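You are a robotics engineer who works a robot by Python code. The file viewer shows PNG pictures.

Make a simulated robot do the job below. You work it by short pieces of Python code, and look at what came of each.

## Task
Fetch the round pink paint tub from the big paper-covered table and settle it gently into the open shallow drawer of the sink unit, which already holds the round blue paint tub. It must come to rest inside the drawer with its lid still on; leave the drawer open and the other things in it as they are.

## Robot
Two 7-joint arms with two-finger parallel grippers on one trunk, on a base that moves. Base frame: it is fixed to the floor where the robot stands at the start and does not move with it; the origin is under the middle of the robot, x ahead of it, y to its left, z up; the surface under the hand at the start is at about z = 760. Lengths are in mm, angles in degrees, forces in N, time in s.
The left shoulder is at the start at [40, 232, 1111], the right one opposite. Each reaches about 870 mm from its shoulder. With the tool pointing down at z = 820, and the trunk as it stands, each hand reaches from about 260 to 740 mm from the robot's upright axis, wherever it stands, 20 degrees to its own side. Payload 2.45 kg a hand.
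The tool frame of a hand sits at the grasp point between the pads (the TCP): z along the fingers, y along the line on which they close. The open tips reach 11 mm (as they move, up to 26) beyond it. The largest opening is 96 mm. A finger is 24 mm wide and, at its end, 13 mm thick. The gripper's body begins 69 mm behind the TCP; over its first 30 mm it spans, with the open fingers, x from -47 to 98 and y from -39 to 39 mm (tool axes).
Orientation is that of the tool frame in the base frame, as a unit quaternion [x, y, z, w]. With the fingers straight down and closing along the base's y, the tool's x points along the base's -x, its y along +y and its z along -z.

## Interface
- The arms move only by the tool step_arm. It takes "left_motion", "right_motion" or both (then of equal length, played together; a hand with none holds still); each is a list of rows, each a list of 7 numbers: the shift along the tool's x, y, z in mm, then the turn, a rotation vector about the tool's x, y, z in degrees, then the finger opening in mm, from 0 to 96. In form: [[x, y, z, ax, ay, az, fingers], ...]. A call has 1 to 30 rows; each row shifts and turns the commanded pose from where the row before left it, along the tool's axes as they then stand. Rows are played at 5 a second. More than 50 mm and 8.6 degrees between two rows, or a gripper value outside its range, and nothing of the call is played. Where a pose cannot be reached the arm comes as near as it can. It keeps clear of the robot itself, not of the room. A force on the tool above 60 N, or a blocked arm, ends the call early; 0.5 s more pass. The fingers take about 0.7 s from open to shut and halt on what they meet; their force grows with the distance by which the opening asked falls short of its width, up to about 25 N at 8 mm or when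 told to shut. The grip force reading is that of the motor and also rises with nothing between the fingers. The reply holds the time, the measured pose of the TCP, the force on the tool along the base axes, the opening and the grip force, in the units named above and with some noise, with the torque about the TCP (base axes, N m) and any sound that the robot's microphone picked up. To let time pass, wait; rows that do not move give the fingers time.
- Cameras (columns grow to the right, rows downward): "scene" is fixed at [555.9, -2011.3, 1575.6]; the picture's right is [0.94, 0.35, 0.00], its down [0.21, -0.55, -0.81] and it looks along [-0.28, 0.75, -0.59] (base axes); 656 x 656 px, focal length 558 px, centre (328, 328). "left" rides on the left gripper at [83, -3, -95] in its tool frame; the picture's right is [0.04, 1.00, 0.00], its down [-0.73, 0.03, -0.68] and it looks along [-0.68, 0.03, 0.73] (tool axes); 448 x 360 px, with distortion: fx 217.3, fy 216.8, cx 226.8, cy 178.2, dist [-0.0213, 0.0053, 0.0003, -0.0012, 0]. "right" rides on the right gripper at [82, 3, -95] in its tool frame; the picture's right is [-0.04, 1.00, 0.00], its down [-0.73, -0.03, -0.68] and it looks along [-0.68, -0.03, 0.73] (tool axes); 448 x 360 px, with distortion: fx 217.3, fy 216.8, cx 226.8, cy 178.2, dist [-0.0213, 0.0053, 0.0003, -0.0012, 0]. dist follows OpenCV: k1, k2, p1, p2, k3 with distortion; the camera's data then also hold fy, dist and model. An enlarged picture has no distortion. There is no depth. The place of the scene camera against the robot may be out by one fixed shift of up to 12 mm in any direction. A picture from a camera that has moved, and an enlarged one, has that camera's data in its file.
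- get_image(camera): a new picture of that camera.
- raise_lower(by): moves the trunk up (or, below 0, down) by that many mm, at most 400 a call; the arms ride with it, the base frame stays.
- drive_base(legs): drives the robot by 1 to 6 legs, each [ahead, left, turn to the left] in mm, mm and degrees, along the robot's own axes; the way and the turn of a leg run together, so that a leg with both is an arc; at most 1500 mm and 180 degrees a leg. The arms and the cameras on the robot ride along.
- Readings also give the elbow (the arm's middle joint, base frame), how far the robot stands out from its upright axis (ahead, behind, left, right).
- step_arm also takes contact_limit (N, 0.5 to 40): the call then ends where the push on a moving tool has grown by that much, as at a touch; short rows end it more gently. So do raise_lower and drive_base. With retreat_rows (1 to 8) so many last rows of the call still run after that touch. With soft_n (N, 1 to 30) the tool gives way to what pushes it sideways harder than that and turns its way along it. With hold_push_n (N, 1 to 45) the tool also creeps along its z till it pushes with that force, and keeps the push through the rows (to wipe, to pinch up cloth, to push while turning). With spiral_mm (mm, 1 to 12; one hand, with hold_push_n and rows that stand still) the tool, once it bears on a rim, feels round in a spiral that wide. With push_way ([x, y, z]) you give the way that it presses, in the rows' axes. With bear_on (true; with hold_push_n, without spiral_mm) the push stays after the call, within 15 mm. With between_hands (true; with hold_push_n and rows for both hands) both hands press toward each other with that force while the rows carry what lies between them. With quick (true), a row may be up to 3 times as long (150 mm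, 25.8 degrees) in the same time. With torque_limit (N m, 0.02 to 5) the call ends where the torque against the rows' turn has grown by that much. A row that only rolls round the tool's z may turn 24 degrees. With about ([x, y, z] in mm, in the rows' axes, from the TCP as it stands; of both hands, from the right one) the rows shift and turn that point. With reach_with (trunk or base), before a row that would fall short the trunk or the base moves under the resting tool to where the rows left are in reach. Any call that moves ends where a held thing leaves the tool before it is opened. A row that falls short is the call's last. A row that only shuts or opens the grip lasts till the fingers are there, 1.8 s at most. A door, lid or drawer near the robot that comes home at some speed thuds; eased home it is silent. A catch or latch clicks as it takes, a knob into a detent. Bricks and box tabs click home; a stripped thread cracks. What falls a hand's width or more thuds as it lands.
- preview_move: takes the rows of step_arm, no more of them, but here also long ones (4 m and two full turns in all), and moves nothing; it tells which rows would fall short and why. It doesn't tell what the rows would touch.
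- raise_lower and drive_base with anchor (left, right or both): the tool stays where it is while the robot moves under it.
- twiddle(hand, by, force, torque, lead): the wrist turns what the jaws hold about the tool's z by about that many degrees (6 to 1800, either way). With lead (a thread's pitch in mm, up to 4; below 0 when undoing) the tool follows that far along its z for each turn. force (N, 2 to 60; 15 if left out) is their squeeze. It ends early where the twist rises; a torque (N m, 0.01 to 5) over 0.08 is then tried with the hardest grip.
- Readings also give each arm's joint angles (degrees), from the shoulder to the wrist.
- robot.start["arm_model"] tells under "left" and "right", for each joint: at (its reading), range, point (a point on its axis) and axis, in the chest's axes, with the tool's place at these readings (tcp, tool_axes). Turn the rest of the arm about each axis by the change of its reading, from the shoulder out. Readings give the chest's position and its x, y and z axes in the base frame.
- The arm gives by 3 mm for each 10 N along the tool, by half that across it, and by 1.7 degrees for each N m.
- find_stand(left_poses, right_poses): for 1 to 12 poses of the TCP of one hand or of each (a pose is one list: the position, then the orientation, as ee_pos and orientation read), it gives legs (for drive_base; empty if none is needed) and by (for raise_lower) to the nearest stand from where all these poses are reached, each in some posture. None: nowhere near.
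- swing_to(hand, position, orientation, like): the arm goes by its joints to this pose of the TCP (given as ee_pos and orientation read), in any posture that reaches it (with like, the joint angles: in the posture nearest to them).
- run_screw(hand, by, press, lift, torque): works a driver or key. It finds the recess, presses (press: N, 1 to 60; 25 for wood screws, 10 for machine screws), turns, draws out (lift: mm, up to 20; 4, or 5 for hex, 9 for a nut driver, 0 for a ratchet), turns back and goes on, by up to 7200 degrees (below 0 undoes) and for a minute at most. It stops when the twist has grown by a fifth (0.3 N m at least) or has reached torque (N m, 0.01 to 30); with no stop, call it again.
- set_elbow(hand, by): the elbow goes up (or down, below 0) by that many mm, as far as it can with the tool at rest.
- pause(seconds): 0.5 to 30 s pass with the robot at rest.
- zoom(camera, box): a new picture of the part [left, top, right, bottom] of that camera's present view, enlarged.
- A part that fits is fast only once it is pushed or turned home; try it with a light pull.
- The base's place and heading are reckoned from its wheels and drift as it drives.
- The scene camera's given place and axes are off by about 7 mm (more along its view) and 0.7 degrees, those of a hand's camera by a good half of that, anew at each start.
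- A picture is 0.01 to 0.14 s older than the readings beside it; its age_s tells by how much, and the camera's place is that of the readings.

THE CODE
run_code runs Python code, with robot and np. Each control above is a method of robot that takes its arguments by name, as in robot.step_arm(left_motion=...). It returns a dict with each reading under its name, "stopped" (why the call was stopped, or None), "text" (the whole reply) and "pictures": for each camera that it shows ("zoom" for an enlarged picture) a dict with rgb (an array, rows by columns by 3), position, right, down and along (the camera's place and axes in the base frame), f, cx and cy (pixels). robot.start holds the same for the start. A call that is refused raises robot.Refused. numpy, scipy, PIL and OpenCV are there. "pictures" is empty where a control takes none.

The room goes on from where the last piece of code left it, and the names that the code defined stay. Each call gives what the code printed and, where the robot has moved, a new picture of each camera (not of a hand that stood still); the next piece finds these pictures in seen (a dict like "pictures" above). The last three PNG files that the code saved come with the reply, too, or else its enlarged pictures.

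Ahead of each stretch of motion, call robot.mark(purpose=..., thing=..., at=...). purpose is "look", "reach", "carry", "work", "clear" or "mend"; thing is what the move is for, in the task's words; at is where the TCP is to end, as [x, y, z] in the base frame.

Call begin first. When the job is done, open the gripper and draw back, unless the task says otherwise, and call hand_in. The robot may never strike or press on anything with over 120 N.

Request:
begin()

```text
The code runs in /workdir/runs/start0.
t: 0.0
left_ee_pos: [394.0, 225.0, 1086.0]
left_orientation: [0.0, 1.0, -0.001, -0.002]
left_ft_force: [0.1, -0.4, 0.2]
left_torque: [0.0, 0.03, -0.01]
left_gripper_width: 95.8
left_grasp_force: 0.1
left_joint angles: [114.1, 53.7, -78.8, 117.6, 112.7, -107.3, 68.6]
left_elbow: [251.6, 489.9, 1189.0]
right_ee_pos: [447.0, -65.6, 1163.7]
right_orientation: [0.0, 1.0, 0.0, 0.0]
right_ft_force: [0.0, -0.5, 0.0]
right_torque: [0.0, 0.03, 0.0]
right_gripper_width: 95.8
right_grasp_force: 0.0
right_joint angles: [128.0, 24.2, -89.1, 90.6, -59.7, 103.1, -109.8]
right_elbow: [314.8, -345.7, 1284.1]
trunk travel left (down, up): [-279.0, 287.0]
robot x, y, heading: [-0.9, -0.3, -0.4]
stands out: [496.0, 298.0, 563.0, 409.0]
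chest position: [25.1, 2.1, 1113.0]
chest axes: [[0.9951, -0.0001, -0.0984], [0.0, 1.0, -0.0012], [0.0984, 0.0012, 0.9951]]
at 0 s; pictures: scene, right, left
```

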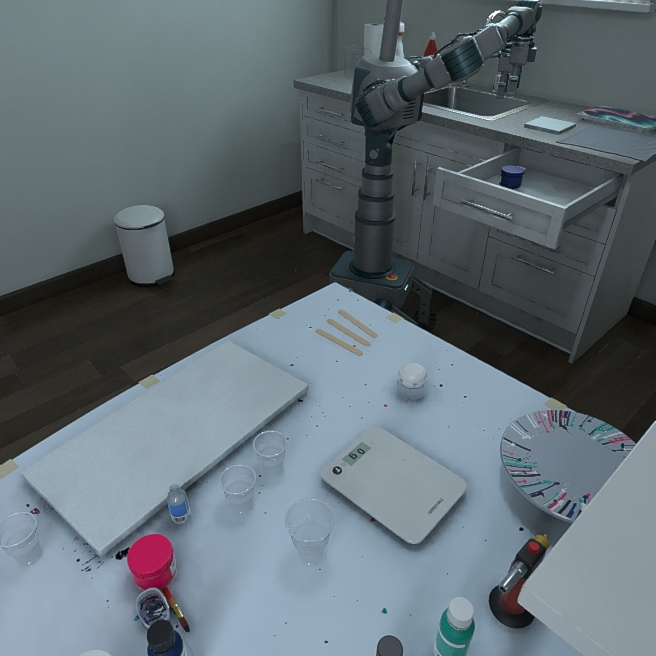

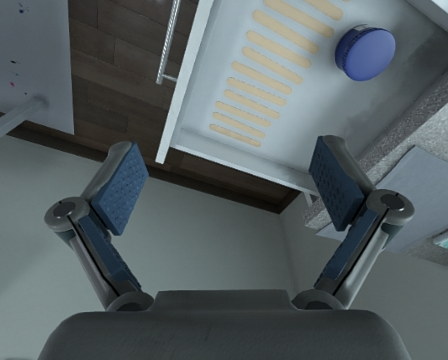

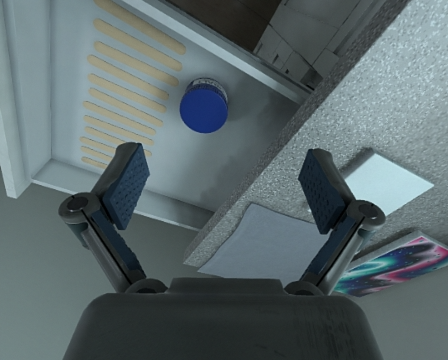

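```python
import numpy as np, cv2
from PIL import Image
print(robot.start.keys())
for k,p in robot.start['pictures'].items():
    print(k,{a:(b if a!='rgb' else b.shape) for a,b in p.items()})
print(robot.start['arm_model'])
S0=robot.start['pictures']
z1=robot.zoom(camera='scene',box=[80,470,260,650])
z2=robot.zoom(camera='scene',box=[420,100,656,336])
z3=robot.zoom(camera='scene',box=[270,180,490,400])
print(z1['text'])
print({a:(b if a!='rgb' else b.shape) for a,b in z1['pictures']['zoom'].items()})
```

```text
dict_keys(['stopped', 'text', 't', 'left_ee_pos', 'left_orientation', 'left_ft_force', 'left_torque', 'left_gripper_width', 'left_grasp_force', 'left_joint angles', 'left_elbow', 'right_ee_pos', 'right_orientation', 'right_ft_force', 'right_torque', 'right_gripper_width', 'right_grasp_force', 'right_joint angles', 'right_elbow', 'trunk travel left (down, up)', 'robot x, y, heading', 'stands out', 'chest position', 'chest axes', 'pictures', 'arm_model'])
scene {'position': array([  555.9, -2011.3,  1575.6]), 'right': array([0.9359, 0.3521, 0.    ]), 'down': array([ 0.2082, -0.5534, -0.8064]), 'along': array([-0.284 ,  0.7548, -0.5913]), 'f': 558.4, 'cx': 328.0, 'cy': 328.0, 'age_s': 0.044, 'rgb': (656, 656, 3)}
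right {'position': array([ 364.3,  -62.2, 1259.3]), 'right': array([0.0401, 0.9992, 0.002 ]), 'down': array([ 0.7336, -0.0309,  0.6788]), 'along': array([ 0.6784, -0.0258, -0.7343]), 'f': 217.3, 'cx': 226.8, 'cy': 178.2, 'fy': 216.8, 'dist': array([-0.0213,  0.0053,  0.0003, -0.0012,  0.    ]), 'model': 'radial', 'age_s': 0.028, 'rgb': (360, 448, 3)}
left {'position': array([ 312. ,  220. , 1181.3]), 'right': array([-0.0412,  0.9991, -0.0029]), 'down': array([0.7342, 0.0323, 0.6782]), 'along': array([ 0.6777,  0.0258, -0.7349]), 'f': 217.3, 'cx': 226.8, 'cy': 178.2, 'fy': 216.8, 'dist': array([-0.0213,  0.0053,  0.0003, -0.0012,  0.    ]), 'model': 'radial', 'age_s': 0.04, 'rgb': (360, 448, 3)}
{'left': {'at': [114.1, 53.69, -78.85, 117.61, 112.71, -107.27, 68.6], 'range': [[-66.0, 170.0], [-23.0, 147.0], [-147.0, 147.0], [2.0, 144.0], [-164.0, 164.0], [-115.0, 115.0], [-172.0, 172.0]], 'point': [[15.2, 160.1, 1.1], [15.2, 231.1, 1.2], [70.7, 314.0, 26.4], [219.8, 489.9, 100.5], [275.6, 413.3, 147.7], [344.0, 221.8, 219.0], [349.6, 221.9, 164.2]], 'axis': [[0.0001, -1.0, -0.0012], [-0.4121, -0.0011, 0.9111], [-0.5395, -0.8056, -0.245], [0.5464, -0.1135, -0.8298], [-0.3176, 0.8887, -0.3307], [-0.9258, -0.366, -0.0943], [-0.1013, -0.0001, 0.9949]], 'slides': [False, False, False, False, False, False, False], 'tcp': [365.0, 221.9, 13.4], 'tool_axes': [[-0.9949, -0.0013, -0.1013], [-0.0013, 1.0, -0.0001], [0.1013, 0.0001, -0.9949]]}, 'right': {'at': [127.99, 24.24, -89.11, 90.56, -59.74, 103.09, -109.83], 'range': [[-66.0, 170.0], [-23.0, 147.0], [-147.0, 147.0], [2.0, 144.0], [-164.0, 164.0], [-115.0, 115.0], [-172.0, 172.0]], 'point': [[15.2, -162.7, 0.7], [15.3, -233.7, 0.6], [89.0, -276.0, 58.7], [270.6, -347.1, 202.2], [323.5, -266.5, 246.0], [389.4, -69.3, 302.4], [395.0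, -69.2, 247.7]], 'axis': [[0.0001, -1.0, -0.0012], [0.6188, 0.001, -0.7856], [0.7163, -0.4112, 0.5637], [-0.6237, -0.0151, 0.7815], [0.3058, 0.9154, 0.2618], [-0.9356, 0.3399, -0.0953], [0.1024, 0.0029, -0.9947]], 'slides': [False, False, False, False, False, False, False], 'tcp': [410.5, -68.7, 96.9], 'tool_axes': [[-0.9947, 0.0006, -0.1024], [0.0003, 1.0, 0.003], [0.1024, 0.0029, -0.9947]]}}
3.64 times; it has an f, cx and cy of its own
{'position': array([  555.9, -2011.3,  1575.6]), 'right': array([0.9359, 0.3521, 0.    ]), 'down': array([ 0.2082, -0.5534, -0.8064]), 'along': array([-0.284 ,  0.7548, -0.5913]), 'f': 2035.0, 'cx': 903.8, 'cy': -517.5, 'age_s': 0.044, 'rgb': (656, 656, 3)}
at 0 s; pictures: 002_zoom.png, 003_zoom.png, 004_zoom.png
```

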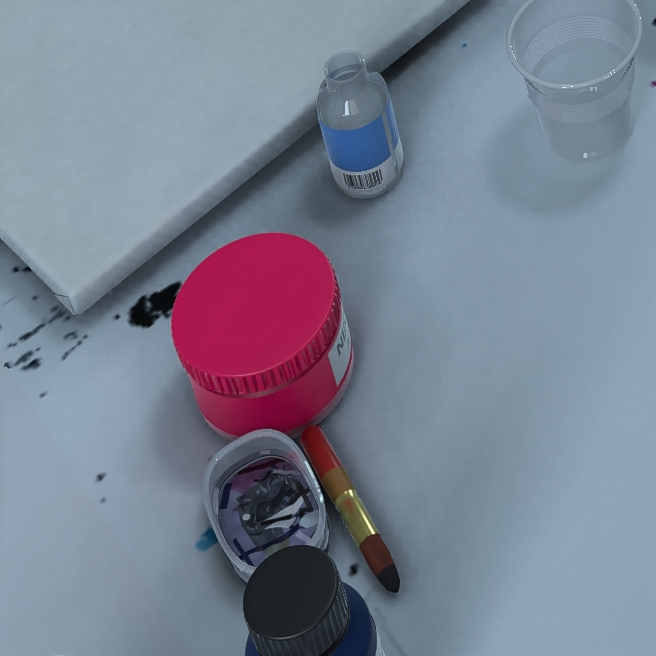

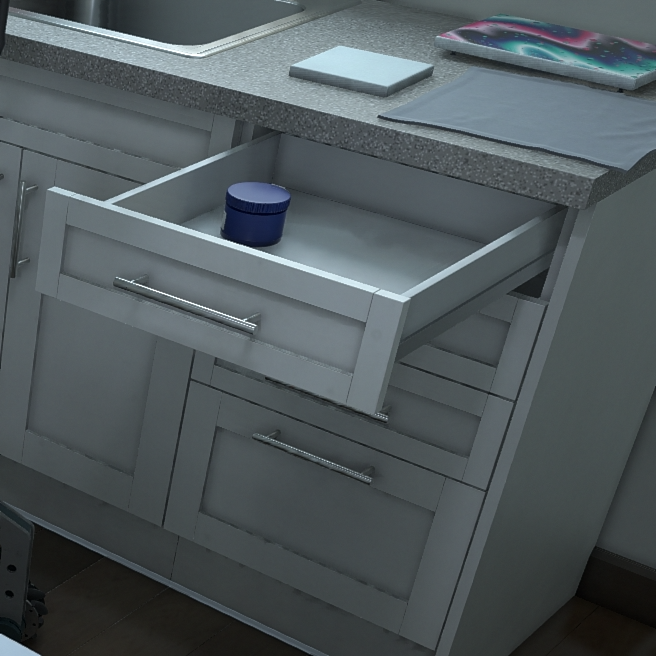

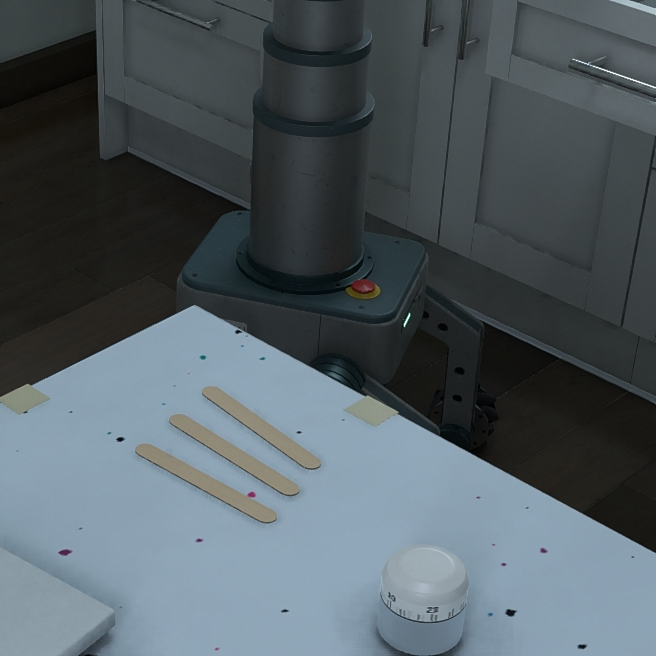

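```python
from scipy.spatial.transform import Rotation as Rot
def ray(p,u,v):
    if 'dist' in p and p.get('dist') is not None:
        K=np.array([[p['f'],0,p['cx']],[0,p.get('fy',p['f']),p['cy']],[0,0,1]])
        x,y=cv2.undistortPoints(np.array([[[u,v]]],float),K,np.array(p['dist'],float))[0,0]
    else:
        x=(u-p['cx'])/p['f']; y=(v-p['cy'])/p.get('fy',p['f'])
    d=x*np.array(p['right'])+y*np.array(p['down'])+np.array(p['along'])
    return np.array(p['position'],float),d/np.linalg.norm(d)
def onz(p,u,v,z):
    o,d=ray(p,u,v); return o+d*(z-o[2])/d[2]
def proj(p,X):
    X=np.atleast_2d(X)-p['position']
    c=np.stack([X@p['right'],X@p['down'],X@p['along']],1)
    K=np.array([[p['f'],0,p['cx']],[0,p.get('fy',p['f']),p['cy']],[0,0,1]],float)
    D=np.array(p['dist'],float) if p.get('dist') is not None else np.zeros(5)
    return cv2.projectPoints(c.astype(float),np.zeros(3),np.zeros(3),K,D)[0][:,0,:]
def tri(*obs):
    A=np.zeros((3,3));b=np.zeros(3);R=[]
    for p,u,v in obs:
        o,d=ray(p,u,v);M=np.eye(3)-np.outer(d,d);A+=M;b+=M@o;R.append((o,M))
    X=np.linalg.solve(A,b)
    return X.round(1),[round(float(np.linalg.norm(M@(X-o))),1) for o,M in R]
Z1,Z2,Z3=[z['pictures']['zoom'] for z in (z1,z2,z3)]
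ZR1=robot.zoom(camera='right',box=[0,0,224,180])['pictures']['zoom']
ZR2=robot.zoom(camera='right',box=[150,0,448,240])['pictures']['zoom']
ZL1=robot.zoom(camera='left',box=[0,0,340,273])['pictures']['zoom']
print(ZR1['rgb'].shape)
```

```text
(358, 448, 3)
at 0 s; pictures: 005_zoom.png, 006_zoom.png, 007_zoom.png
```

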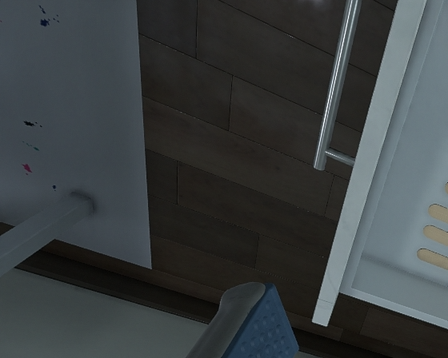

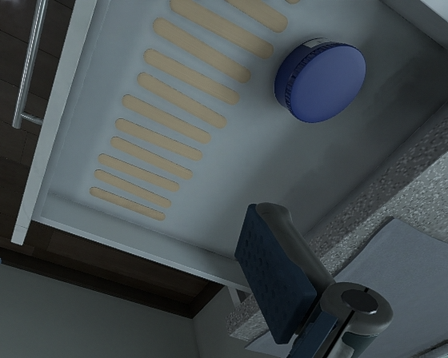

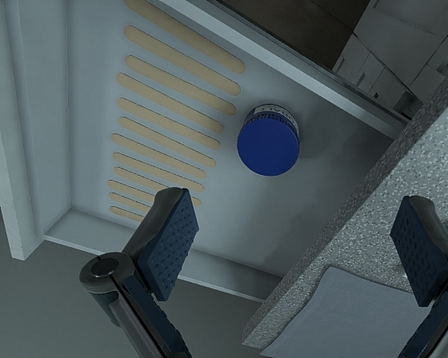

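```python
sc,R0,L0=S0['scene'],S0['right'],S0['left']
print('blue lid',tri((Z2,258,193),(ZR2,327,83),(ZL1,268,147)))
print('front far corner top',tri((Z2,408,299),(ZR2,19,243),(ZL1,22,259)))
print('stick end (last, rear)',tri((ZR2,166,217),(ZL1,200,203)))
print('stick front end last',tri((ZR2,91,190),(ZL1,111,209)))
print('stick front end 2',tri((ZR2,95,174),(ZL1,109,196)))
print('stick front end 3',tri((ZR2,98,158),(ZL1,107,183)))
print('counter corner',tri((Z2,594,180),(ZL1,242,344),(ZR2,229,337)))
for nm,uv in dict(sheetcorner=(151,268),sheetedge=(136,0),leg=(86,203)).items(): print(nm,onz(ZR1,*uv,0).round())
for nm,uv in dict(cabR=(572,363),cabL=(305,232),bin=(150,280),wheel=(430,322)).items(): print(nm,onz(sc,*uv,0).round())
for z in (700,750,800,900):
    print(z,[onz(sc,*uv,z)[:2].round() for uv in [(335,282),(0,466),(555,402),(151,553),(155,578)]])
def save(img,name,s=1):
    im=Image.fromarray(img)
    if s!=1: im=im.resize((int(im.width*s),int(im.height*s)),Image.LANCZOS)
    im.save(name)
def gam(a,g=0.6): return (255*(a/255.)**g).astype(np.uint8)
save(gam(sc['rgb']),'a.png',2);save(gam(R0['rgb']),'b.png',2.5);save(gam(L0['rgb']),'c.png',2.5)
```

```text
blue lid (array([483. , 191.2, 807.9]), [7.8, 12.7, 9.9])
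front far corner top (array([ 681.4, -234.1,  856. ]), [4.4, 3.8, 6.8])
stick end (last, rear) (array([705.1,  24.1, 706.8]), [28.5, 28.5])
stick front end last (array([ 637.7, -112.7,  772. ]), [3.0, 3.0])
stick front end 2 (array([ 607.7, -103.3,  773.3]), [2.8, 2.8])
stick front end 3 (array([581.2, -96.3, 772.4]), [2.9, 2.9])
counter corner (array([881.6, 129. , 901.5]), [11.7, 6.9, 8.9])
sheetcorner [ 1083. -1110.     0.]
sheetedge [ 397. -780.    0.]
leg [  853. -1190.     0.]
cabR [895. 134.   0.]
cabL [-691.  897.    0.]
bin [-1256.    72.     0.]
wheel [244. 220.   0.]
700 [array([  73., -669.]), array([ -311., -1556.]), array([ 711., -977.]), array([   81., -1610.]), array([  114., -1645.])]
750 [array([ 101., -745.]), array([ -261., -1582.]), array([  703., -1036.]), array([  108., -1633.]), array([  139., -1666.])]
800 [array([ 128., -822.]), array([ -212., -1608.]), array([  694., -1095.]), array([  135., -1656.]), array([  164., -1687.])]
900 [array([ 183., -975.]), array([ -113., -1660.]), array([  676., -1213.]), array([  190., -1701.]), array([  215., -1729.])]
at 0 s; pictures: a.png, b.png, c.png
```

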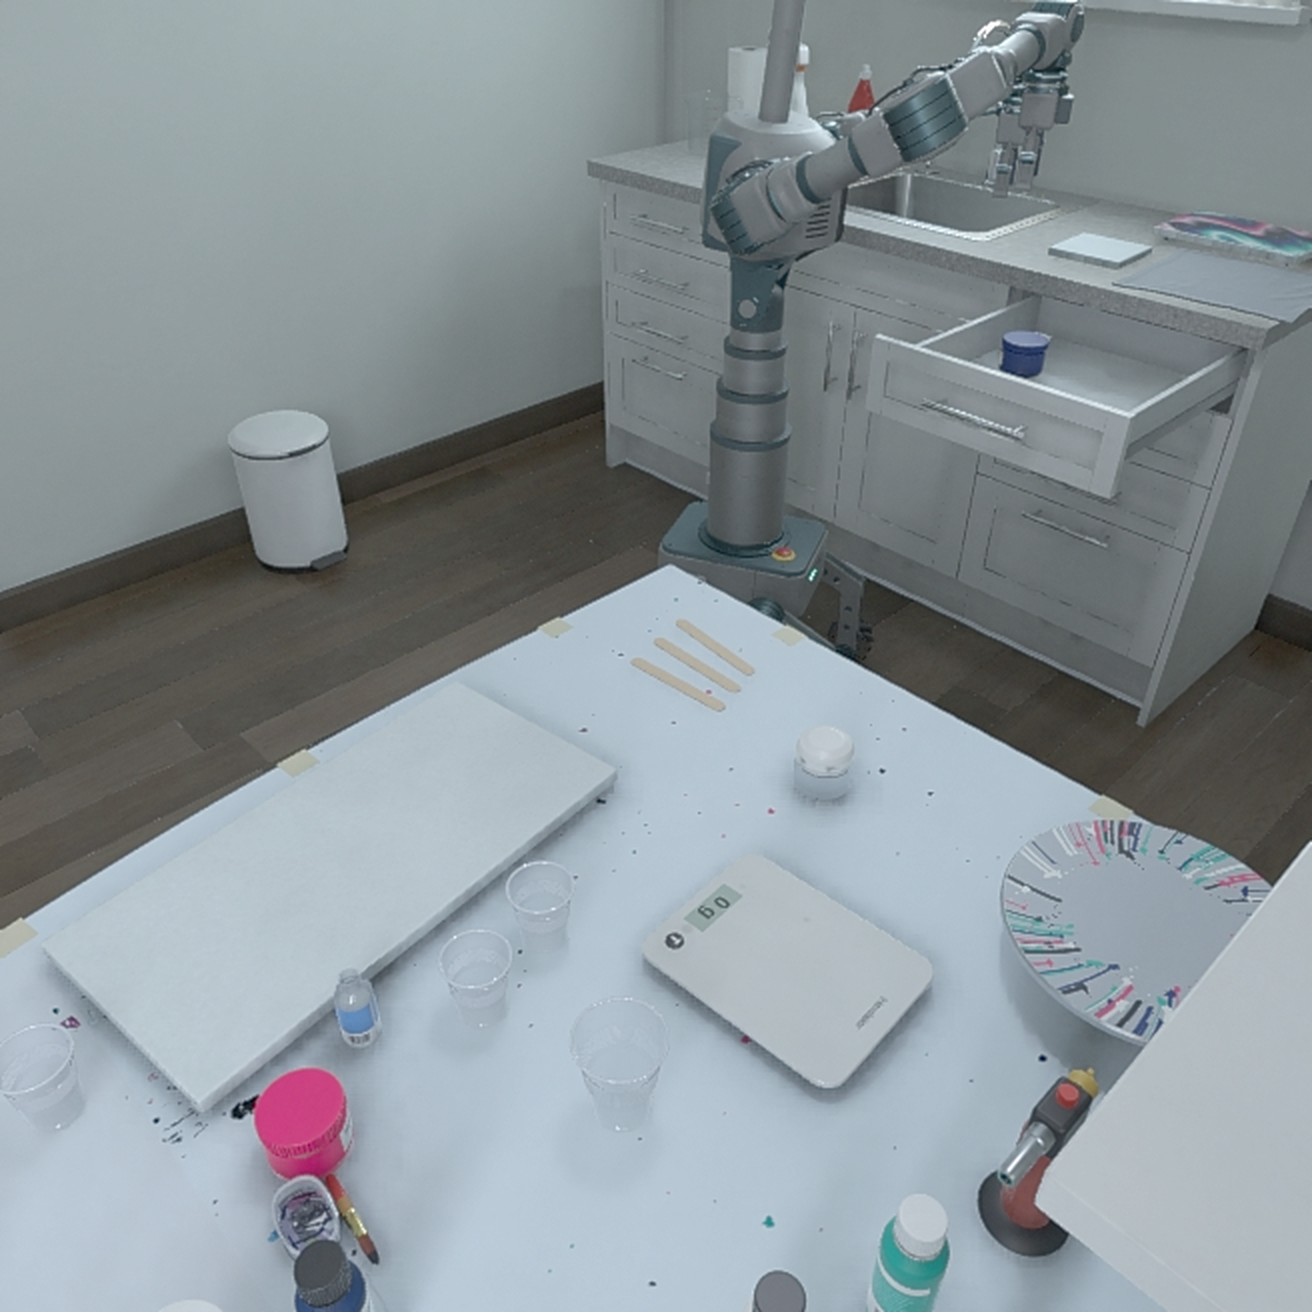

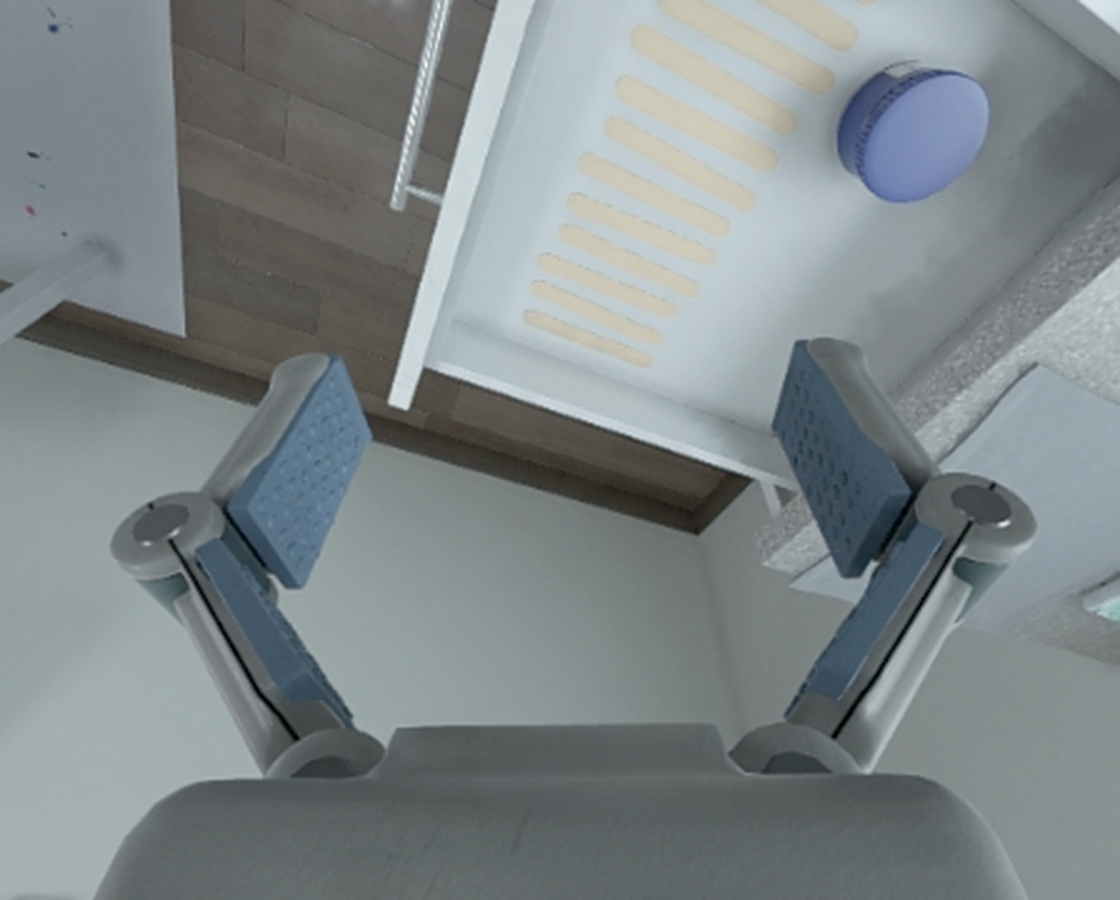

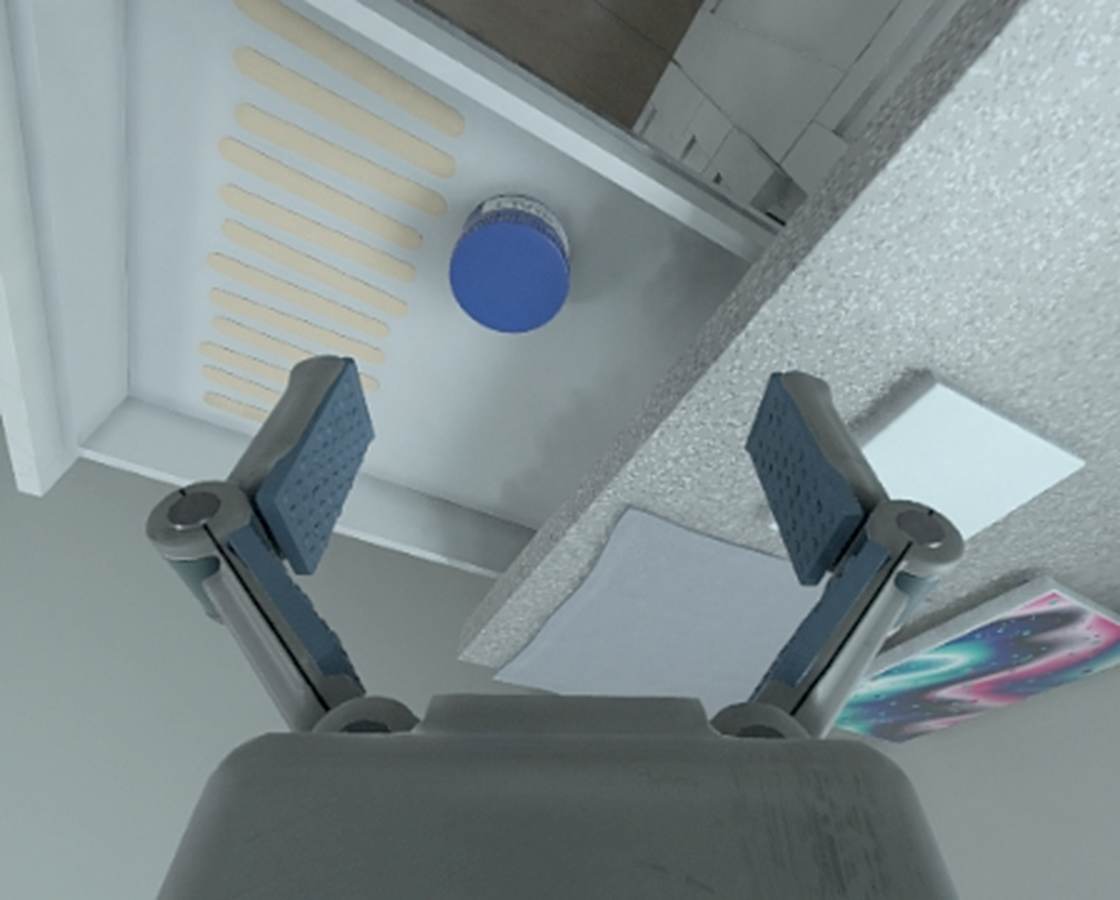

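```python
Z4=robot.zoom(camera='scene',box=[98,508,208,618])['pictures']['zoom']
Z5=robot.zoom(camera='scene',box=[460,125,570,235])['pictures']['zoom']
ZR3=robot.zoom(camera='right',box=[318,12,412,88])['pictures']['zoom']
ZL3=robot.zoom(camera='left',box=[160,68,254,144])['pictures']['zoom']
save(gam(Z4['rgb'],.8),'a.png',1.5);save(gam(Z5['rgb']),'b.png',1.5);save(gam(np.hstack([ZR3['rgb'],ZL3['rgb']])),'c.png',1.5)
```

```text
at 0 s; pictures: a.png, b.png, c.png
```

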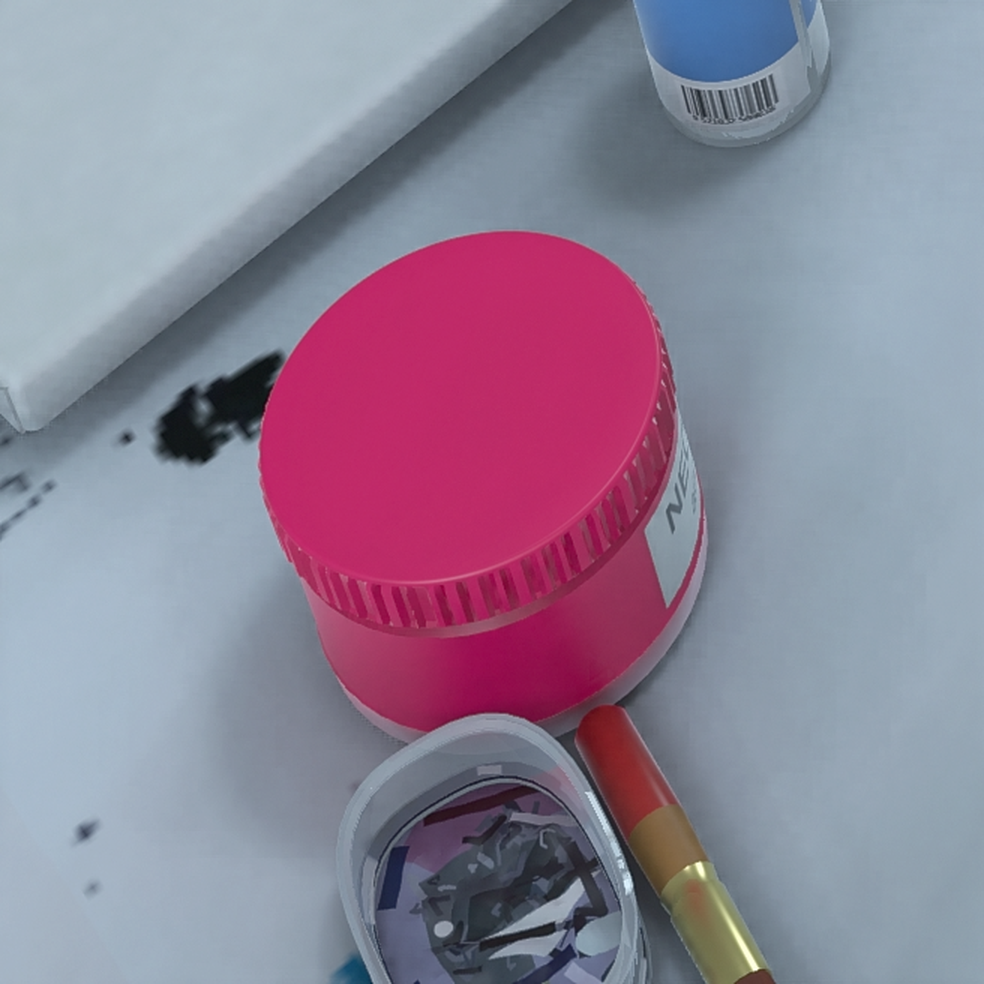

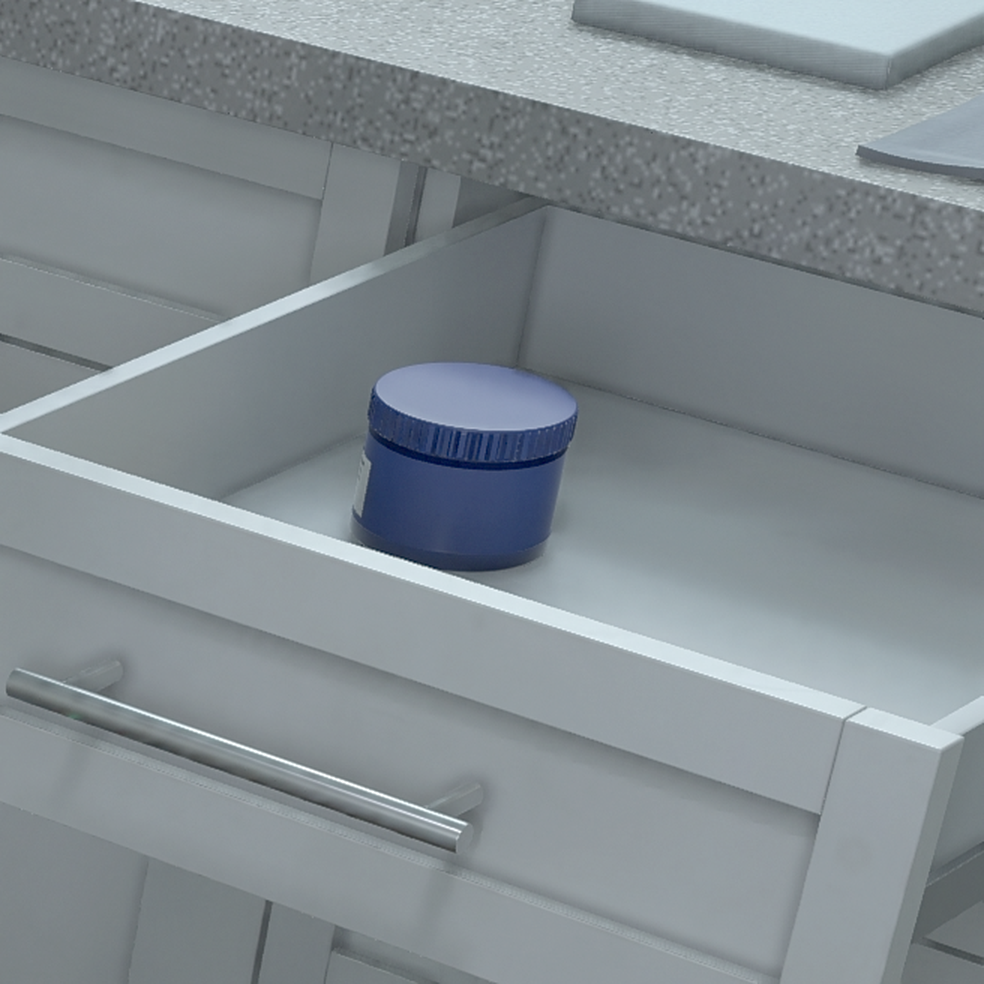

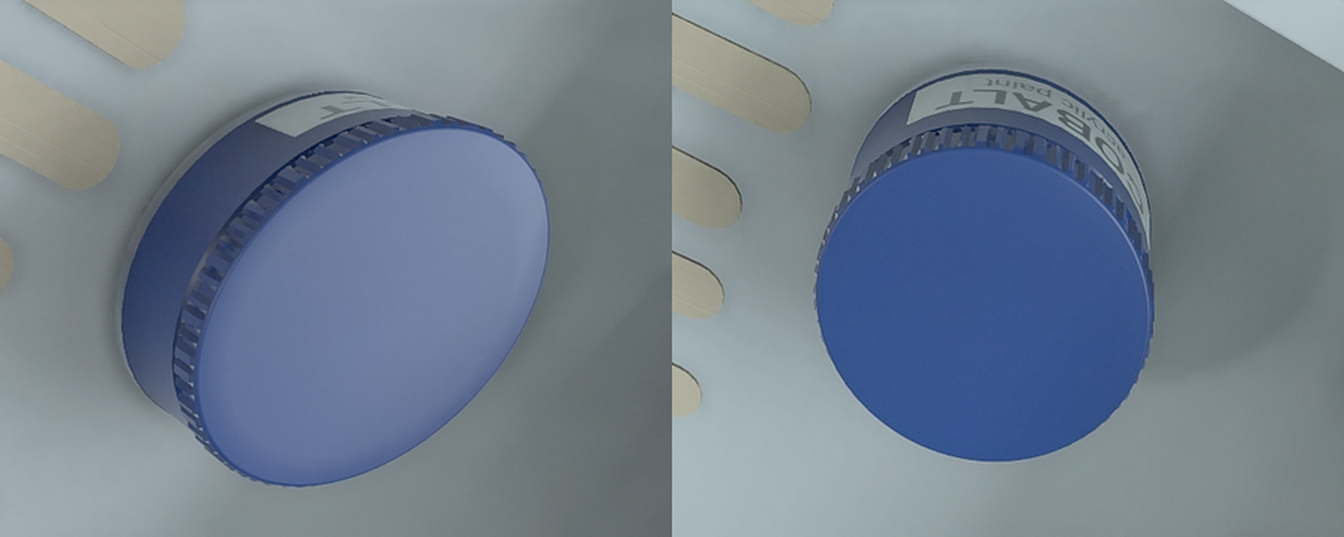

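```python
def circ(p,pts,z):
    P=np.array([onz(p,u,v,z)[:2] for u,v in pts])
    A=np.c_[2*P,np.ones(len(P))];s=np.linalg.lstsq(A,(P**2).sum(1),rcond=None)[0]
    r=np.sqrt(s[2]+s[0]**2+s[1]**2)
    return s[:2].round(1),round(2*r,1),round(float(np.std(np.linalg.norm(P-s[:2],axis=1))),2)
lid=np.array([(510,231),(600,254),(645,300),(659,360),(637,445),(560,532),(480,571),(400,583),(320,560),(270,505),(260,450),(285,360),(350,288),(430,245)])/1.5
bot=np.array([(707,550),(695,605),(660,665),(620,700),(400,740),(360,715),(335,678)])/1.5
for z in (780,800,820,860,900,950): print(z,circ(Z4,lid,z))
for z in (720,740,750,760,800,850,900): print('b',z,circ(Z4,bot,z))
bl=(np.array([(985,147),(1080,177),(1135,245),(1148,320),(1110,415),(1000,461),(900,432),(835,362),(818,290),(845,212),(910,162)])-[672,0])/1.5
br=np.array([(450,128),(520,150),(549,220),(520,325),(440,425),(350,476),(290,485),(225,455),(198,380),(225,280),(300,190),(380,142)])/1.5
for z in (800,810,820,830): print('blue',z,circ(ZL3,bl,z),circ(ZR3,br,z))
th=np.radians(-25.2)
U=np.array([np.cos(th),np.sin(th),0]);V=np.array([-np.sin(th),np.cos(th),0])
def uv(X): X=np.r_[X,0][:3] if len(X)==2 else np.array(X); return np.array([X@U,X@V,X[2]]).round()
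def xy(u,v,z=0): return u*U+v*V+[0,0,z]
for nm,p in dict(corner=(335,282),left=(0,479),right=(548,400),canv1=(229,342),canv2=(22,474),canv3=(100,552),vial=(180,516),pot=(155,618),cupL=(28,556),cup2=(241,503),bluebot=(170,660),brush0=(166,589),brush1=(188,631)).items(): print(nm,onz(sc,*p,750).round(),uv(onz(sc,*p,750)))
print('sticks rear R',[uv(onz(R0,a/2.5,b/2.5,762)) for a,b in [(652,362),(663,340),(677,312),(698,290),(716,258),(729,228),(757,203),(777,161),(796,125),(833,84),(856,40)]])
print('sticks rear L',[uv(onz(L0,a/2.5,b/2.5,762)) for a,b in [(379,385),(385,358),(389,331),(408,310),(416,274),(422,241),(446,207),(455,168),(464,127)]])
print('counter edge L',[uv(onz(L0,a/2.5,b/2.5,900)) for a,b in [(459,658),(640,445),(1025,0)]])
print('counter edge R',[uv(onz(R0,a/2.5,b/2.5,900)) for a,b in [(763,566),(1120,245)]])
print('side far R',[uv(onz(R0,a/2.5,b/2.5,762)) for a,b in [(452,320),(770,432)]], [uv(onz(L0,a/2.5,b/2.5,762)) for a,b in [(129,396),(535,529)]])
print('front', uv(onz(Z2,52,187,856)),uv(onz(Z2,408,299,856)))
```

```text
780 (array([  122.2, -1647. ]), np.float64(67.1), 0.16)
800 (array([  133.1, -1656.2]), np.float64(65.4), 0.15)
820 (array([  144. , -1665.3]), np.float64(63.7), 0.15)
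860 (array([  165.8, -1683.7]), np.float64(60.3), 0.14)
900 (array([  187.6, -1702. ]), np.float64(56.9), 0.13)
950 (array([  214.9, -1724.9]), np.float64(52.7), 0.12)
b 720 (array([  119.6, -1645. ]), np.float64(67.6), 0.22)
b 740 (array([  129.8, -1653.5]), np.float64(66.0), 0.21)
b 750 (array([  134.9, -1657.8]), np.float64(65.3), 0.21)
b 760 (array([  140. , -1662.1]), np.float64(64.5), 0.21)
b 800 (array([  160.4, -1679.2]), np.float64(61.3), 0.2)
b 850 (array([  185.9, -1700.6]), np.float64(57.4), 0.18)
b 900 (array([  211.4, -1722.1]), np.float64(53.4), 0.17)
blue 800 (array([497.9, 183.6]), np.float64(88.4), 0.48) (array([482.7, 209.1]), np.float64(88.3), 0.42)
blue 810 (array([493. , 184.5]), np.float64(86.1), 0.47) (array([480.1, 203.2]), np.float64(86.3), 0.41)
blue 820 (array([488.2, 185.5]), np.float64(83.7), 0.45) (array([477.6, 197.3]), np.float64(84.4), 0.4)
blue 830 (array([483.3, 186.4]), np.float64(81.4), 0.44) (array([475. , 191.4]), np.float64(82.5), 0.39)
corner [ 101. -745.  750.] [ 408. -632.  750.]
left [ -237. -1605.   750.] [  469. -1553.   750.]
right [  688. -1035.   750.] [1064. -643.  750.]
canv1 [  -44. -1095.   750.] [  426. -1010.   750.]
canv2 [ -208. -1582.   750.] [  485. -1520.   750.]
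canv3 [   30. -1660.   750.] [  734. -1489.   750.]
vial [  114. -1557.   750.] [  766. -1360.   750.]
pot [  175. -1718.   750.] [  890. -1480.   750.]
cupL [  -74. -1707.   750.] [  660. -1576.   750.]
cup2 [  199. -1496.   750.] [  817. -1269.   750.]
bluebot [  228. -1760.   750.] [  956. -1495.   750.]
brush0 [  165. -1675.   750.] [  863. -1446.   750.]
brush1 [  230. -1717.   750.] [  940. -1456.   750.]
sticks rear R [array([628., 316., 762.]), array([599., 313., 762.]), array([565., 310., 762.]), array([536., 316., 762.]), array([501., 315., 762.]), array([472., 310., 762.]), array([443., 320., 762.]), array([408., 315., 762.]), array([380., 312., 762.]), array([345., 320., 762.]), array([316., 317., 762.])]
sticks rear L [array([546., 315., 762.]), array([513., 312., 762.]), array([483., 307., 762.]), array([455., 316., 762.]), array([420., 313., 762.]), array([392., 309., 762.]), array([358., 317., 762.]), array([329., 313., 762.]), array([301., 310., 762.])]
counter edge L [array([760., 494., 900.]), array([395., 497., 900.]), array([114., 502., 900.])]
counter edge R [array([748., 508., 900.]), array([343., 505., 900.])]
side far R [array([663., 101., 762.]), array([662., 499., 762.])] [array([673.,  99., 762.]), array([674., 540., 762.])]
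front [233.  65. 856.] [718.  68. 856.]
at 0 s; pictures: none, as the robot has not moved
```

```python
for a,b in [((203,389),(320,466)),((170,417),(299,492)),((136,447),(276,519))]:
    print('stick len',np.linalg.norm(onz(Z3,*a,750)-onz(Z3,*b,750)).round(1))
print('stick drawer',np.linalg.norm(onz(ZL1,124,29,762)-onz(ZL1,240,92,762)))
print(uv(onz(sc,0,463,750)))
Rdown=Rot.from_quat([0,1,0,0])
def Ryaw(d): return Rot.from_euler('z',d,degrees=True)*Rdown
def rows_from(poses,p0,R0_):
    rows=[];p=np.array(p0,float);R=R0_
    for q,Q,g in poses:
        rows.append([*R.inv().apply(np.array(q)-p),*(R.inv()*Q).as_rotvec(degrees=True),g]);p=np.array(q,float);R=Q
    return [[float(x) for x in r] for r in rows]
st=robot.start
p0=st['left_ee_pos'];Rl=Rot.from_quat(st['left_orientation'])
poses=[([463,654,920],Ryaw(55),96),([463,654,778],Ryaw(55),96),([463,654,900],Ryaw(55),96),([500,300,1050],Ryaw(60),96),([627,136,1000],Ryaw(64),96),([627,136,788],Ryaw(64),96)]
print(robot.preview_move(left_motion=rows_from(poses,p0,Rl))['text'])
print(robot.find_stand(left_poses=[[135,-1658,778,*Ryaw(-35).as_quat()],[135,-1658,950,*Ryaw(-35).as_quat()]])['text'])
```

```text
stick len 146.4
stick len 147.2
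stick len 147.3
stick drawer 149.40055232481515
[  430. -1540.   750.]
every row is in reach
legs: [[-225.0, -1125.0, 0.0], [0.0, 0.0, -90.0]]
by: 0.0
at 0 s; pictures: scene
```

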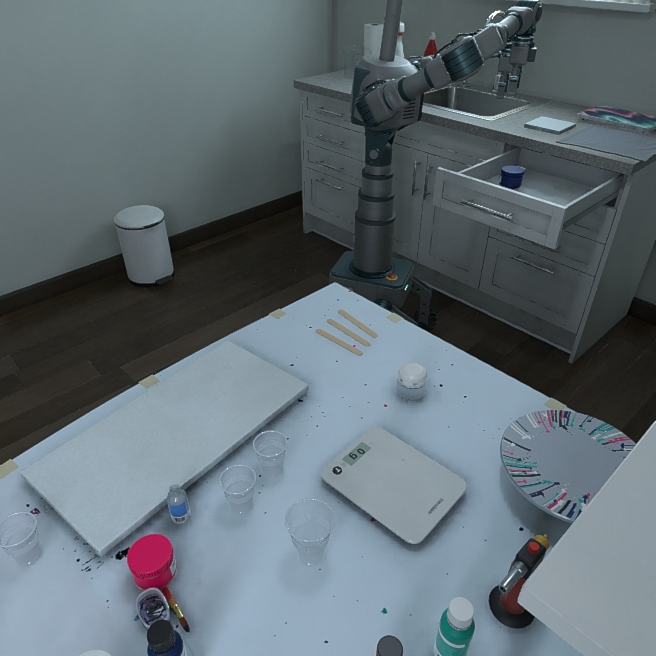

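```python
robot.mark(purpose='reach',thing='round pink paint tub',at=[133,-1656,775])
r=robot.drive_base(legs=[[111,-400,-90]])
print(r['text'])
```

```text
t: 4.5
left_ee_pos: [56.8, -709.5, 1086.7]
left_orientation: [0.696, 0.718, -0.001, -0.002]
left_ft_force: [0.7, 0.5, 0.4]
left_torque: [0.02, 0.0, -0.01]
left_gripper_width: 95.8
left_grasp_force: 0.0
left_joint angles: [114.1, 53.7, -78.8, 117.6, 112.8, -107.3, 68.5]
left_elbow: [316.9, -558.7, 1191.3]
right_ee_pos: [-230.6, -771.6, 1164.5]
right_orientation: [0.696, 0.718, 0.0, -0.001]
right_ft_force: [0.4, 0.1, 0.5]
right_torque: [0.01, -0.04, 0.02]
right_gripper_width: 95.8
right_grasp_force: 0.2
right_joint angles: [128.0, 24.1, -89.1, 90.4, -59.7, 103.2, -109.9]
right_elbow: [-514.7, -646.2, 1284.6]
trunk travel left (down, up): [-279.0, 287.0]
robot x, y, heading: [-183.6, -322.9, -87.9]
stands out: [496.0, 311.0, 563.0, 408.0]
chest position: [-177.3, -345.8, 1111.9]
chest axes: [[0.0323, -0.9946, -0.0986], [0.9995, 0.0326, -0.0013], [0.0045, -0.0985, 0.9951]]
cut short: leg 1
at 5 s; pictures: scene, right, left
```

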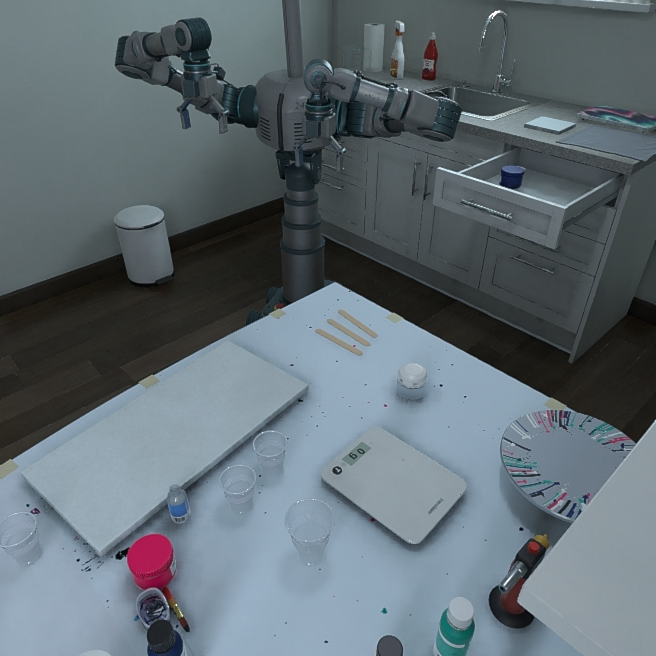

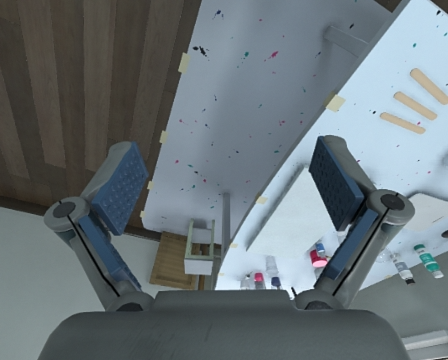

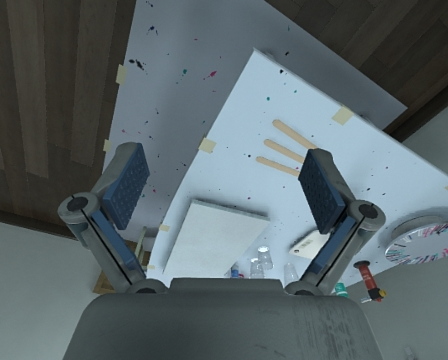

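```python
print(r['stopped'],[k for k in r])
S1=dict(seen);R1,L1=S1['right'],S1['left']
print('robot',uv(r['robot x, y, heading'][:2]))
print('sheet',[uv(onz(R1,*p,0)) for p in [(202,0),(184,62),(143,227),(222,245)]],[uv(onz(L1,*p,0)) for p in [(136,0),(121,74),(265,0),(407,108)]])
print('legs',uv(onz(R1,328,33,0)),uv(onz(R1,226,194,0)),uv(onz(R1,190,220,0)))
print('corner',tri((sc,335,282),(L1,226,49)))
print('tape',tri((sc,277,314),(L1,207,145),(R1,335,103)))
print('stick',tri((Z3,136,447),(L1,256,158),(R1,380,115)))
print('stick',tri((Z3,203,389),(L1,273,121),(R1,411,70)))
za=robot.zoom(camera='scene',box=[200,170,380,350])['pictures']['zoom']
ZR4=robot.zoom(camera='right',box=[230,195,360,300])['pictures']['zoom']
save(gam(za['rgb']),'a.png',1.3);save(gam(R1['rgb'],.8),'b.png',2.5);save(ZR4['rgb'],'c.png',2)
```

```text
None ['stopped', 'text', 't', 'left_ee_pos', 'left_orientation', 'left_ft_force', 'left_torque', 'left_gripper_width', 'left_grasp_force', 'left_joint angles', 'left_elbow', 'right_ee_pos', 'right_orientation', 'right_ft_force', 'right_torque', 'right_gripper_width', 'right_grasp_force', 'right_joint angles', 'right_elbow', 'trunk travel left (down, up)', 'robot x, y, heading', 'stands out', 'chest position', 'chest axes', 'cut short', 'pictures']
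robot [ -29. -370.    0.]
sheet [array([   9., -828.,    0.]), array([   12., -1111.,     0.]), array([   84., -2735.,     0.]), array([  940., -2717.,     0.])] [array([   4., -786.,    0.]), array([   10., -1126.,     0.]), array([ 482., -518.,    0.]), array([1478., -505.,    0.])]
legs [ 614. -687.    0.] [  638. -1949.     0.] [  475. -2426.     0.]
corner (array([  72.3, -715.4,  728.1]), [16.6, 16.6])
tape (array([  21.6, -925.1,  741.8]), [16.5, 3.3, 14.5])
stick (array([ 144.2, -954.3,  745.1]), [18.9, 4.4, 15.1])
stick (array([ 165. , -848.3,  743.9]), [18.7, 4.8, 15.7])
at 5 s; pictures: a.png, b.png, c.png
```

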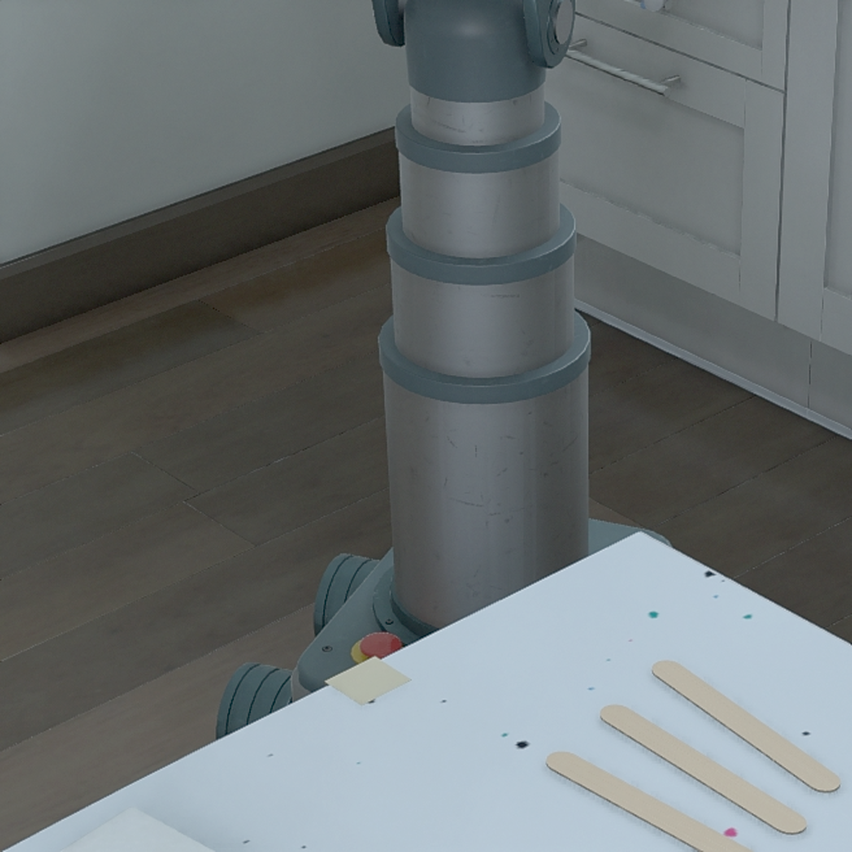

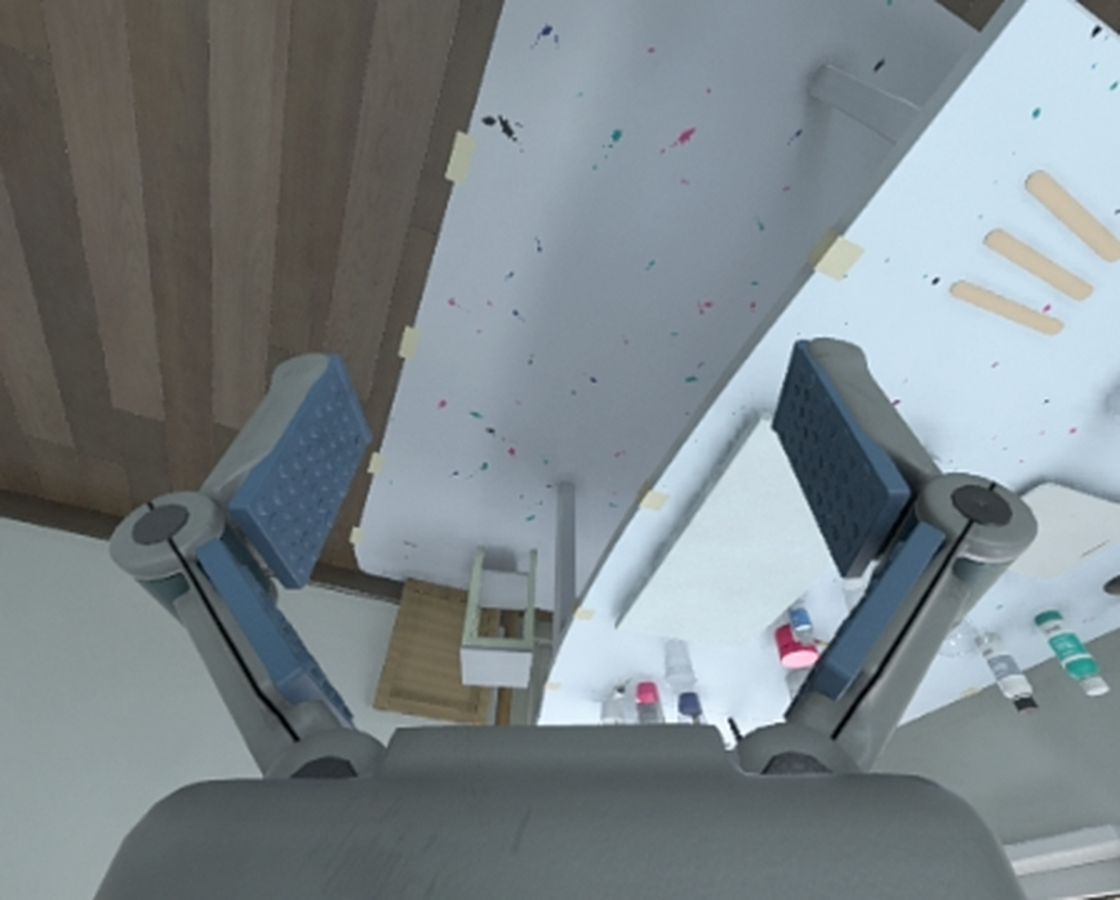

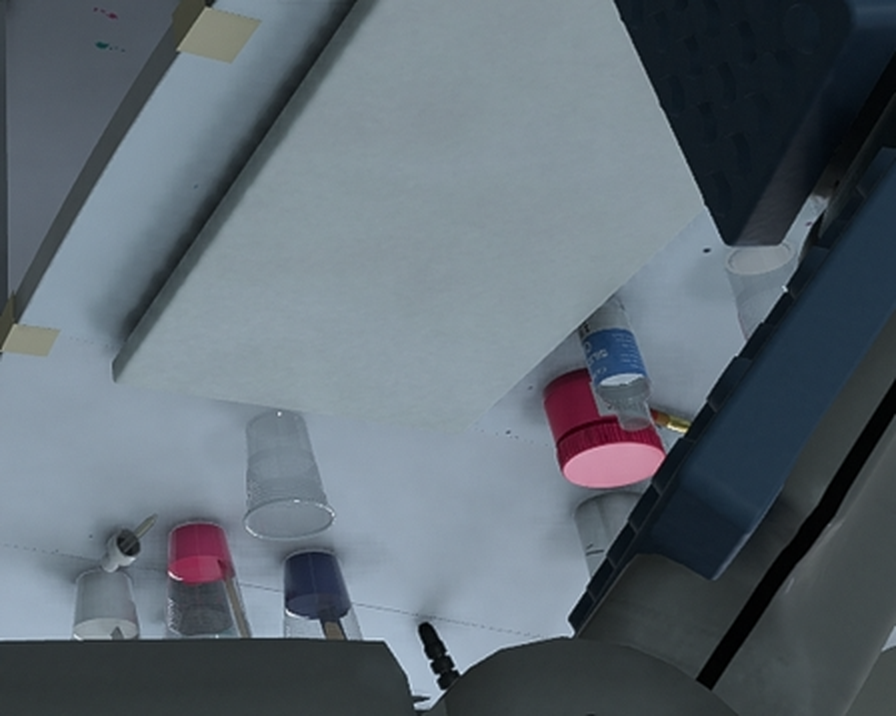

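```python
print(r['cut short'])
T=onz(ZR4,307,232,793);print('tub',T,uv(T))
x,y,h=r['robot x, y, heading']
d=Rot.from_euler('z',-h,degrees=True).apply(xy(75,-1270)-[x,y,0]);print(d)
robot.mark(purpose='reach',thing='round pink paint tub',at=[133,-1656,775])
r=robot.drive_base(legs=[[float(d[0]),float(d[1]),0]])
print(r['text'])
```

```text
leg 1
tub [  191.01742666 -1663.2021786    793.        ] [  881. -1424.   793.]
[ 846.98724863 -320.52969511    0.        ]
t: 9.7
left_ee_pos: [-247.4, -1587.6, 1086.0]
left_orientation: [0.7, 0.714, -0.001, -0.002]
left_ft_force: [-0.1, -0.1, 0.0]
left_torque: [0.0, 0.0, -0.01]
left_gripper_width: 95.8
left_grasp_force: 0.0
left_joint angles: [114.1, 53.7, -78.8, 117.6, 112.8, -107.3, 68.5]
left_elbow: [18.6, -1441.9, 1186.8]
right_ee_pos: [-535.4, -1647.4, 1164.4]
right_orientation: [0.701, 0.713, 0.001, -0.001]
right_ft_force: [-0.8, -0.4, 0.9]
right_torque: [0.03, 0.0, 0.02]
right_gripper_width: 95.8
right_grasp_force: 0.1
right_joint angles: [128.0, 24.2, -89.1, 90.4, -59.7, 103.2, -109.9]
right_elbow: [-817.5, -1520.9, 1285.9]
trunk travel left (down, up): [-279.0, 287.0]
robot x, y, heading: [-475.6, -1199.0, -88.9]
stands out: [496.0, 300.0, 563.0, 408.0]
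chest position: [-476.6, -1224.1, 1111.5]
chest axes: [[0.0181, -0.9949, -0.0987], [0.9998, 0.0183, -0.0012], [0.003, -0.0987, 0.9951]]
at 10 s; pictures: scene, right, left
```

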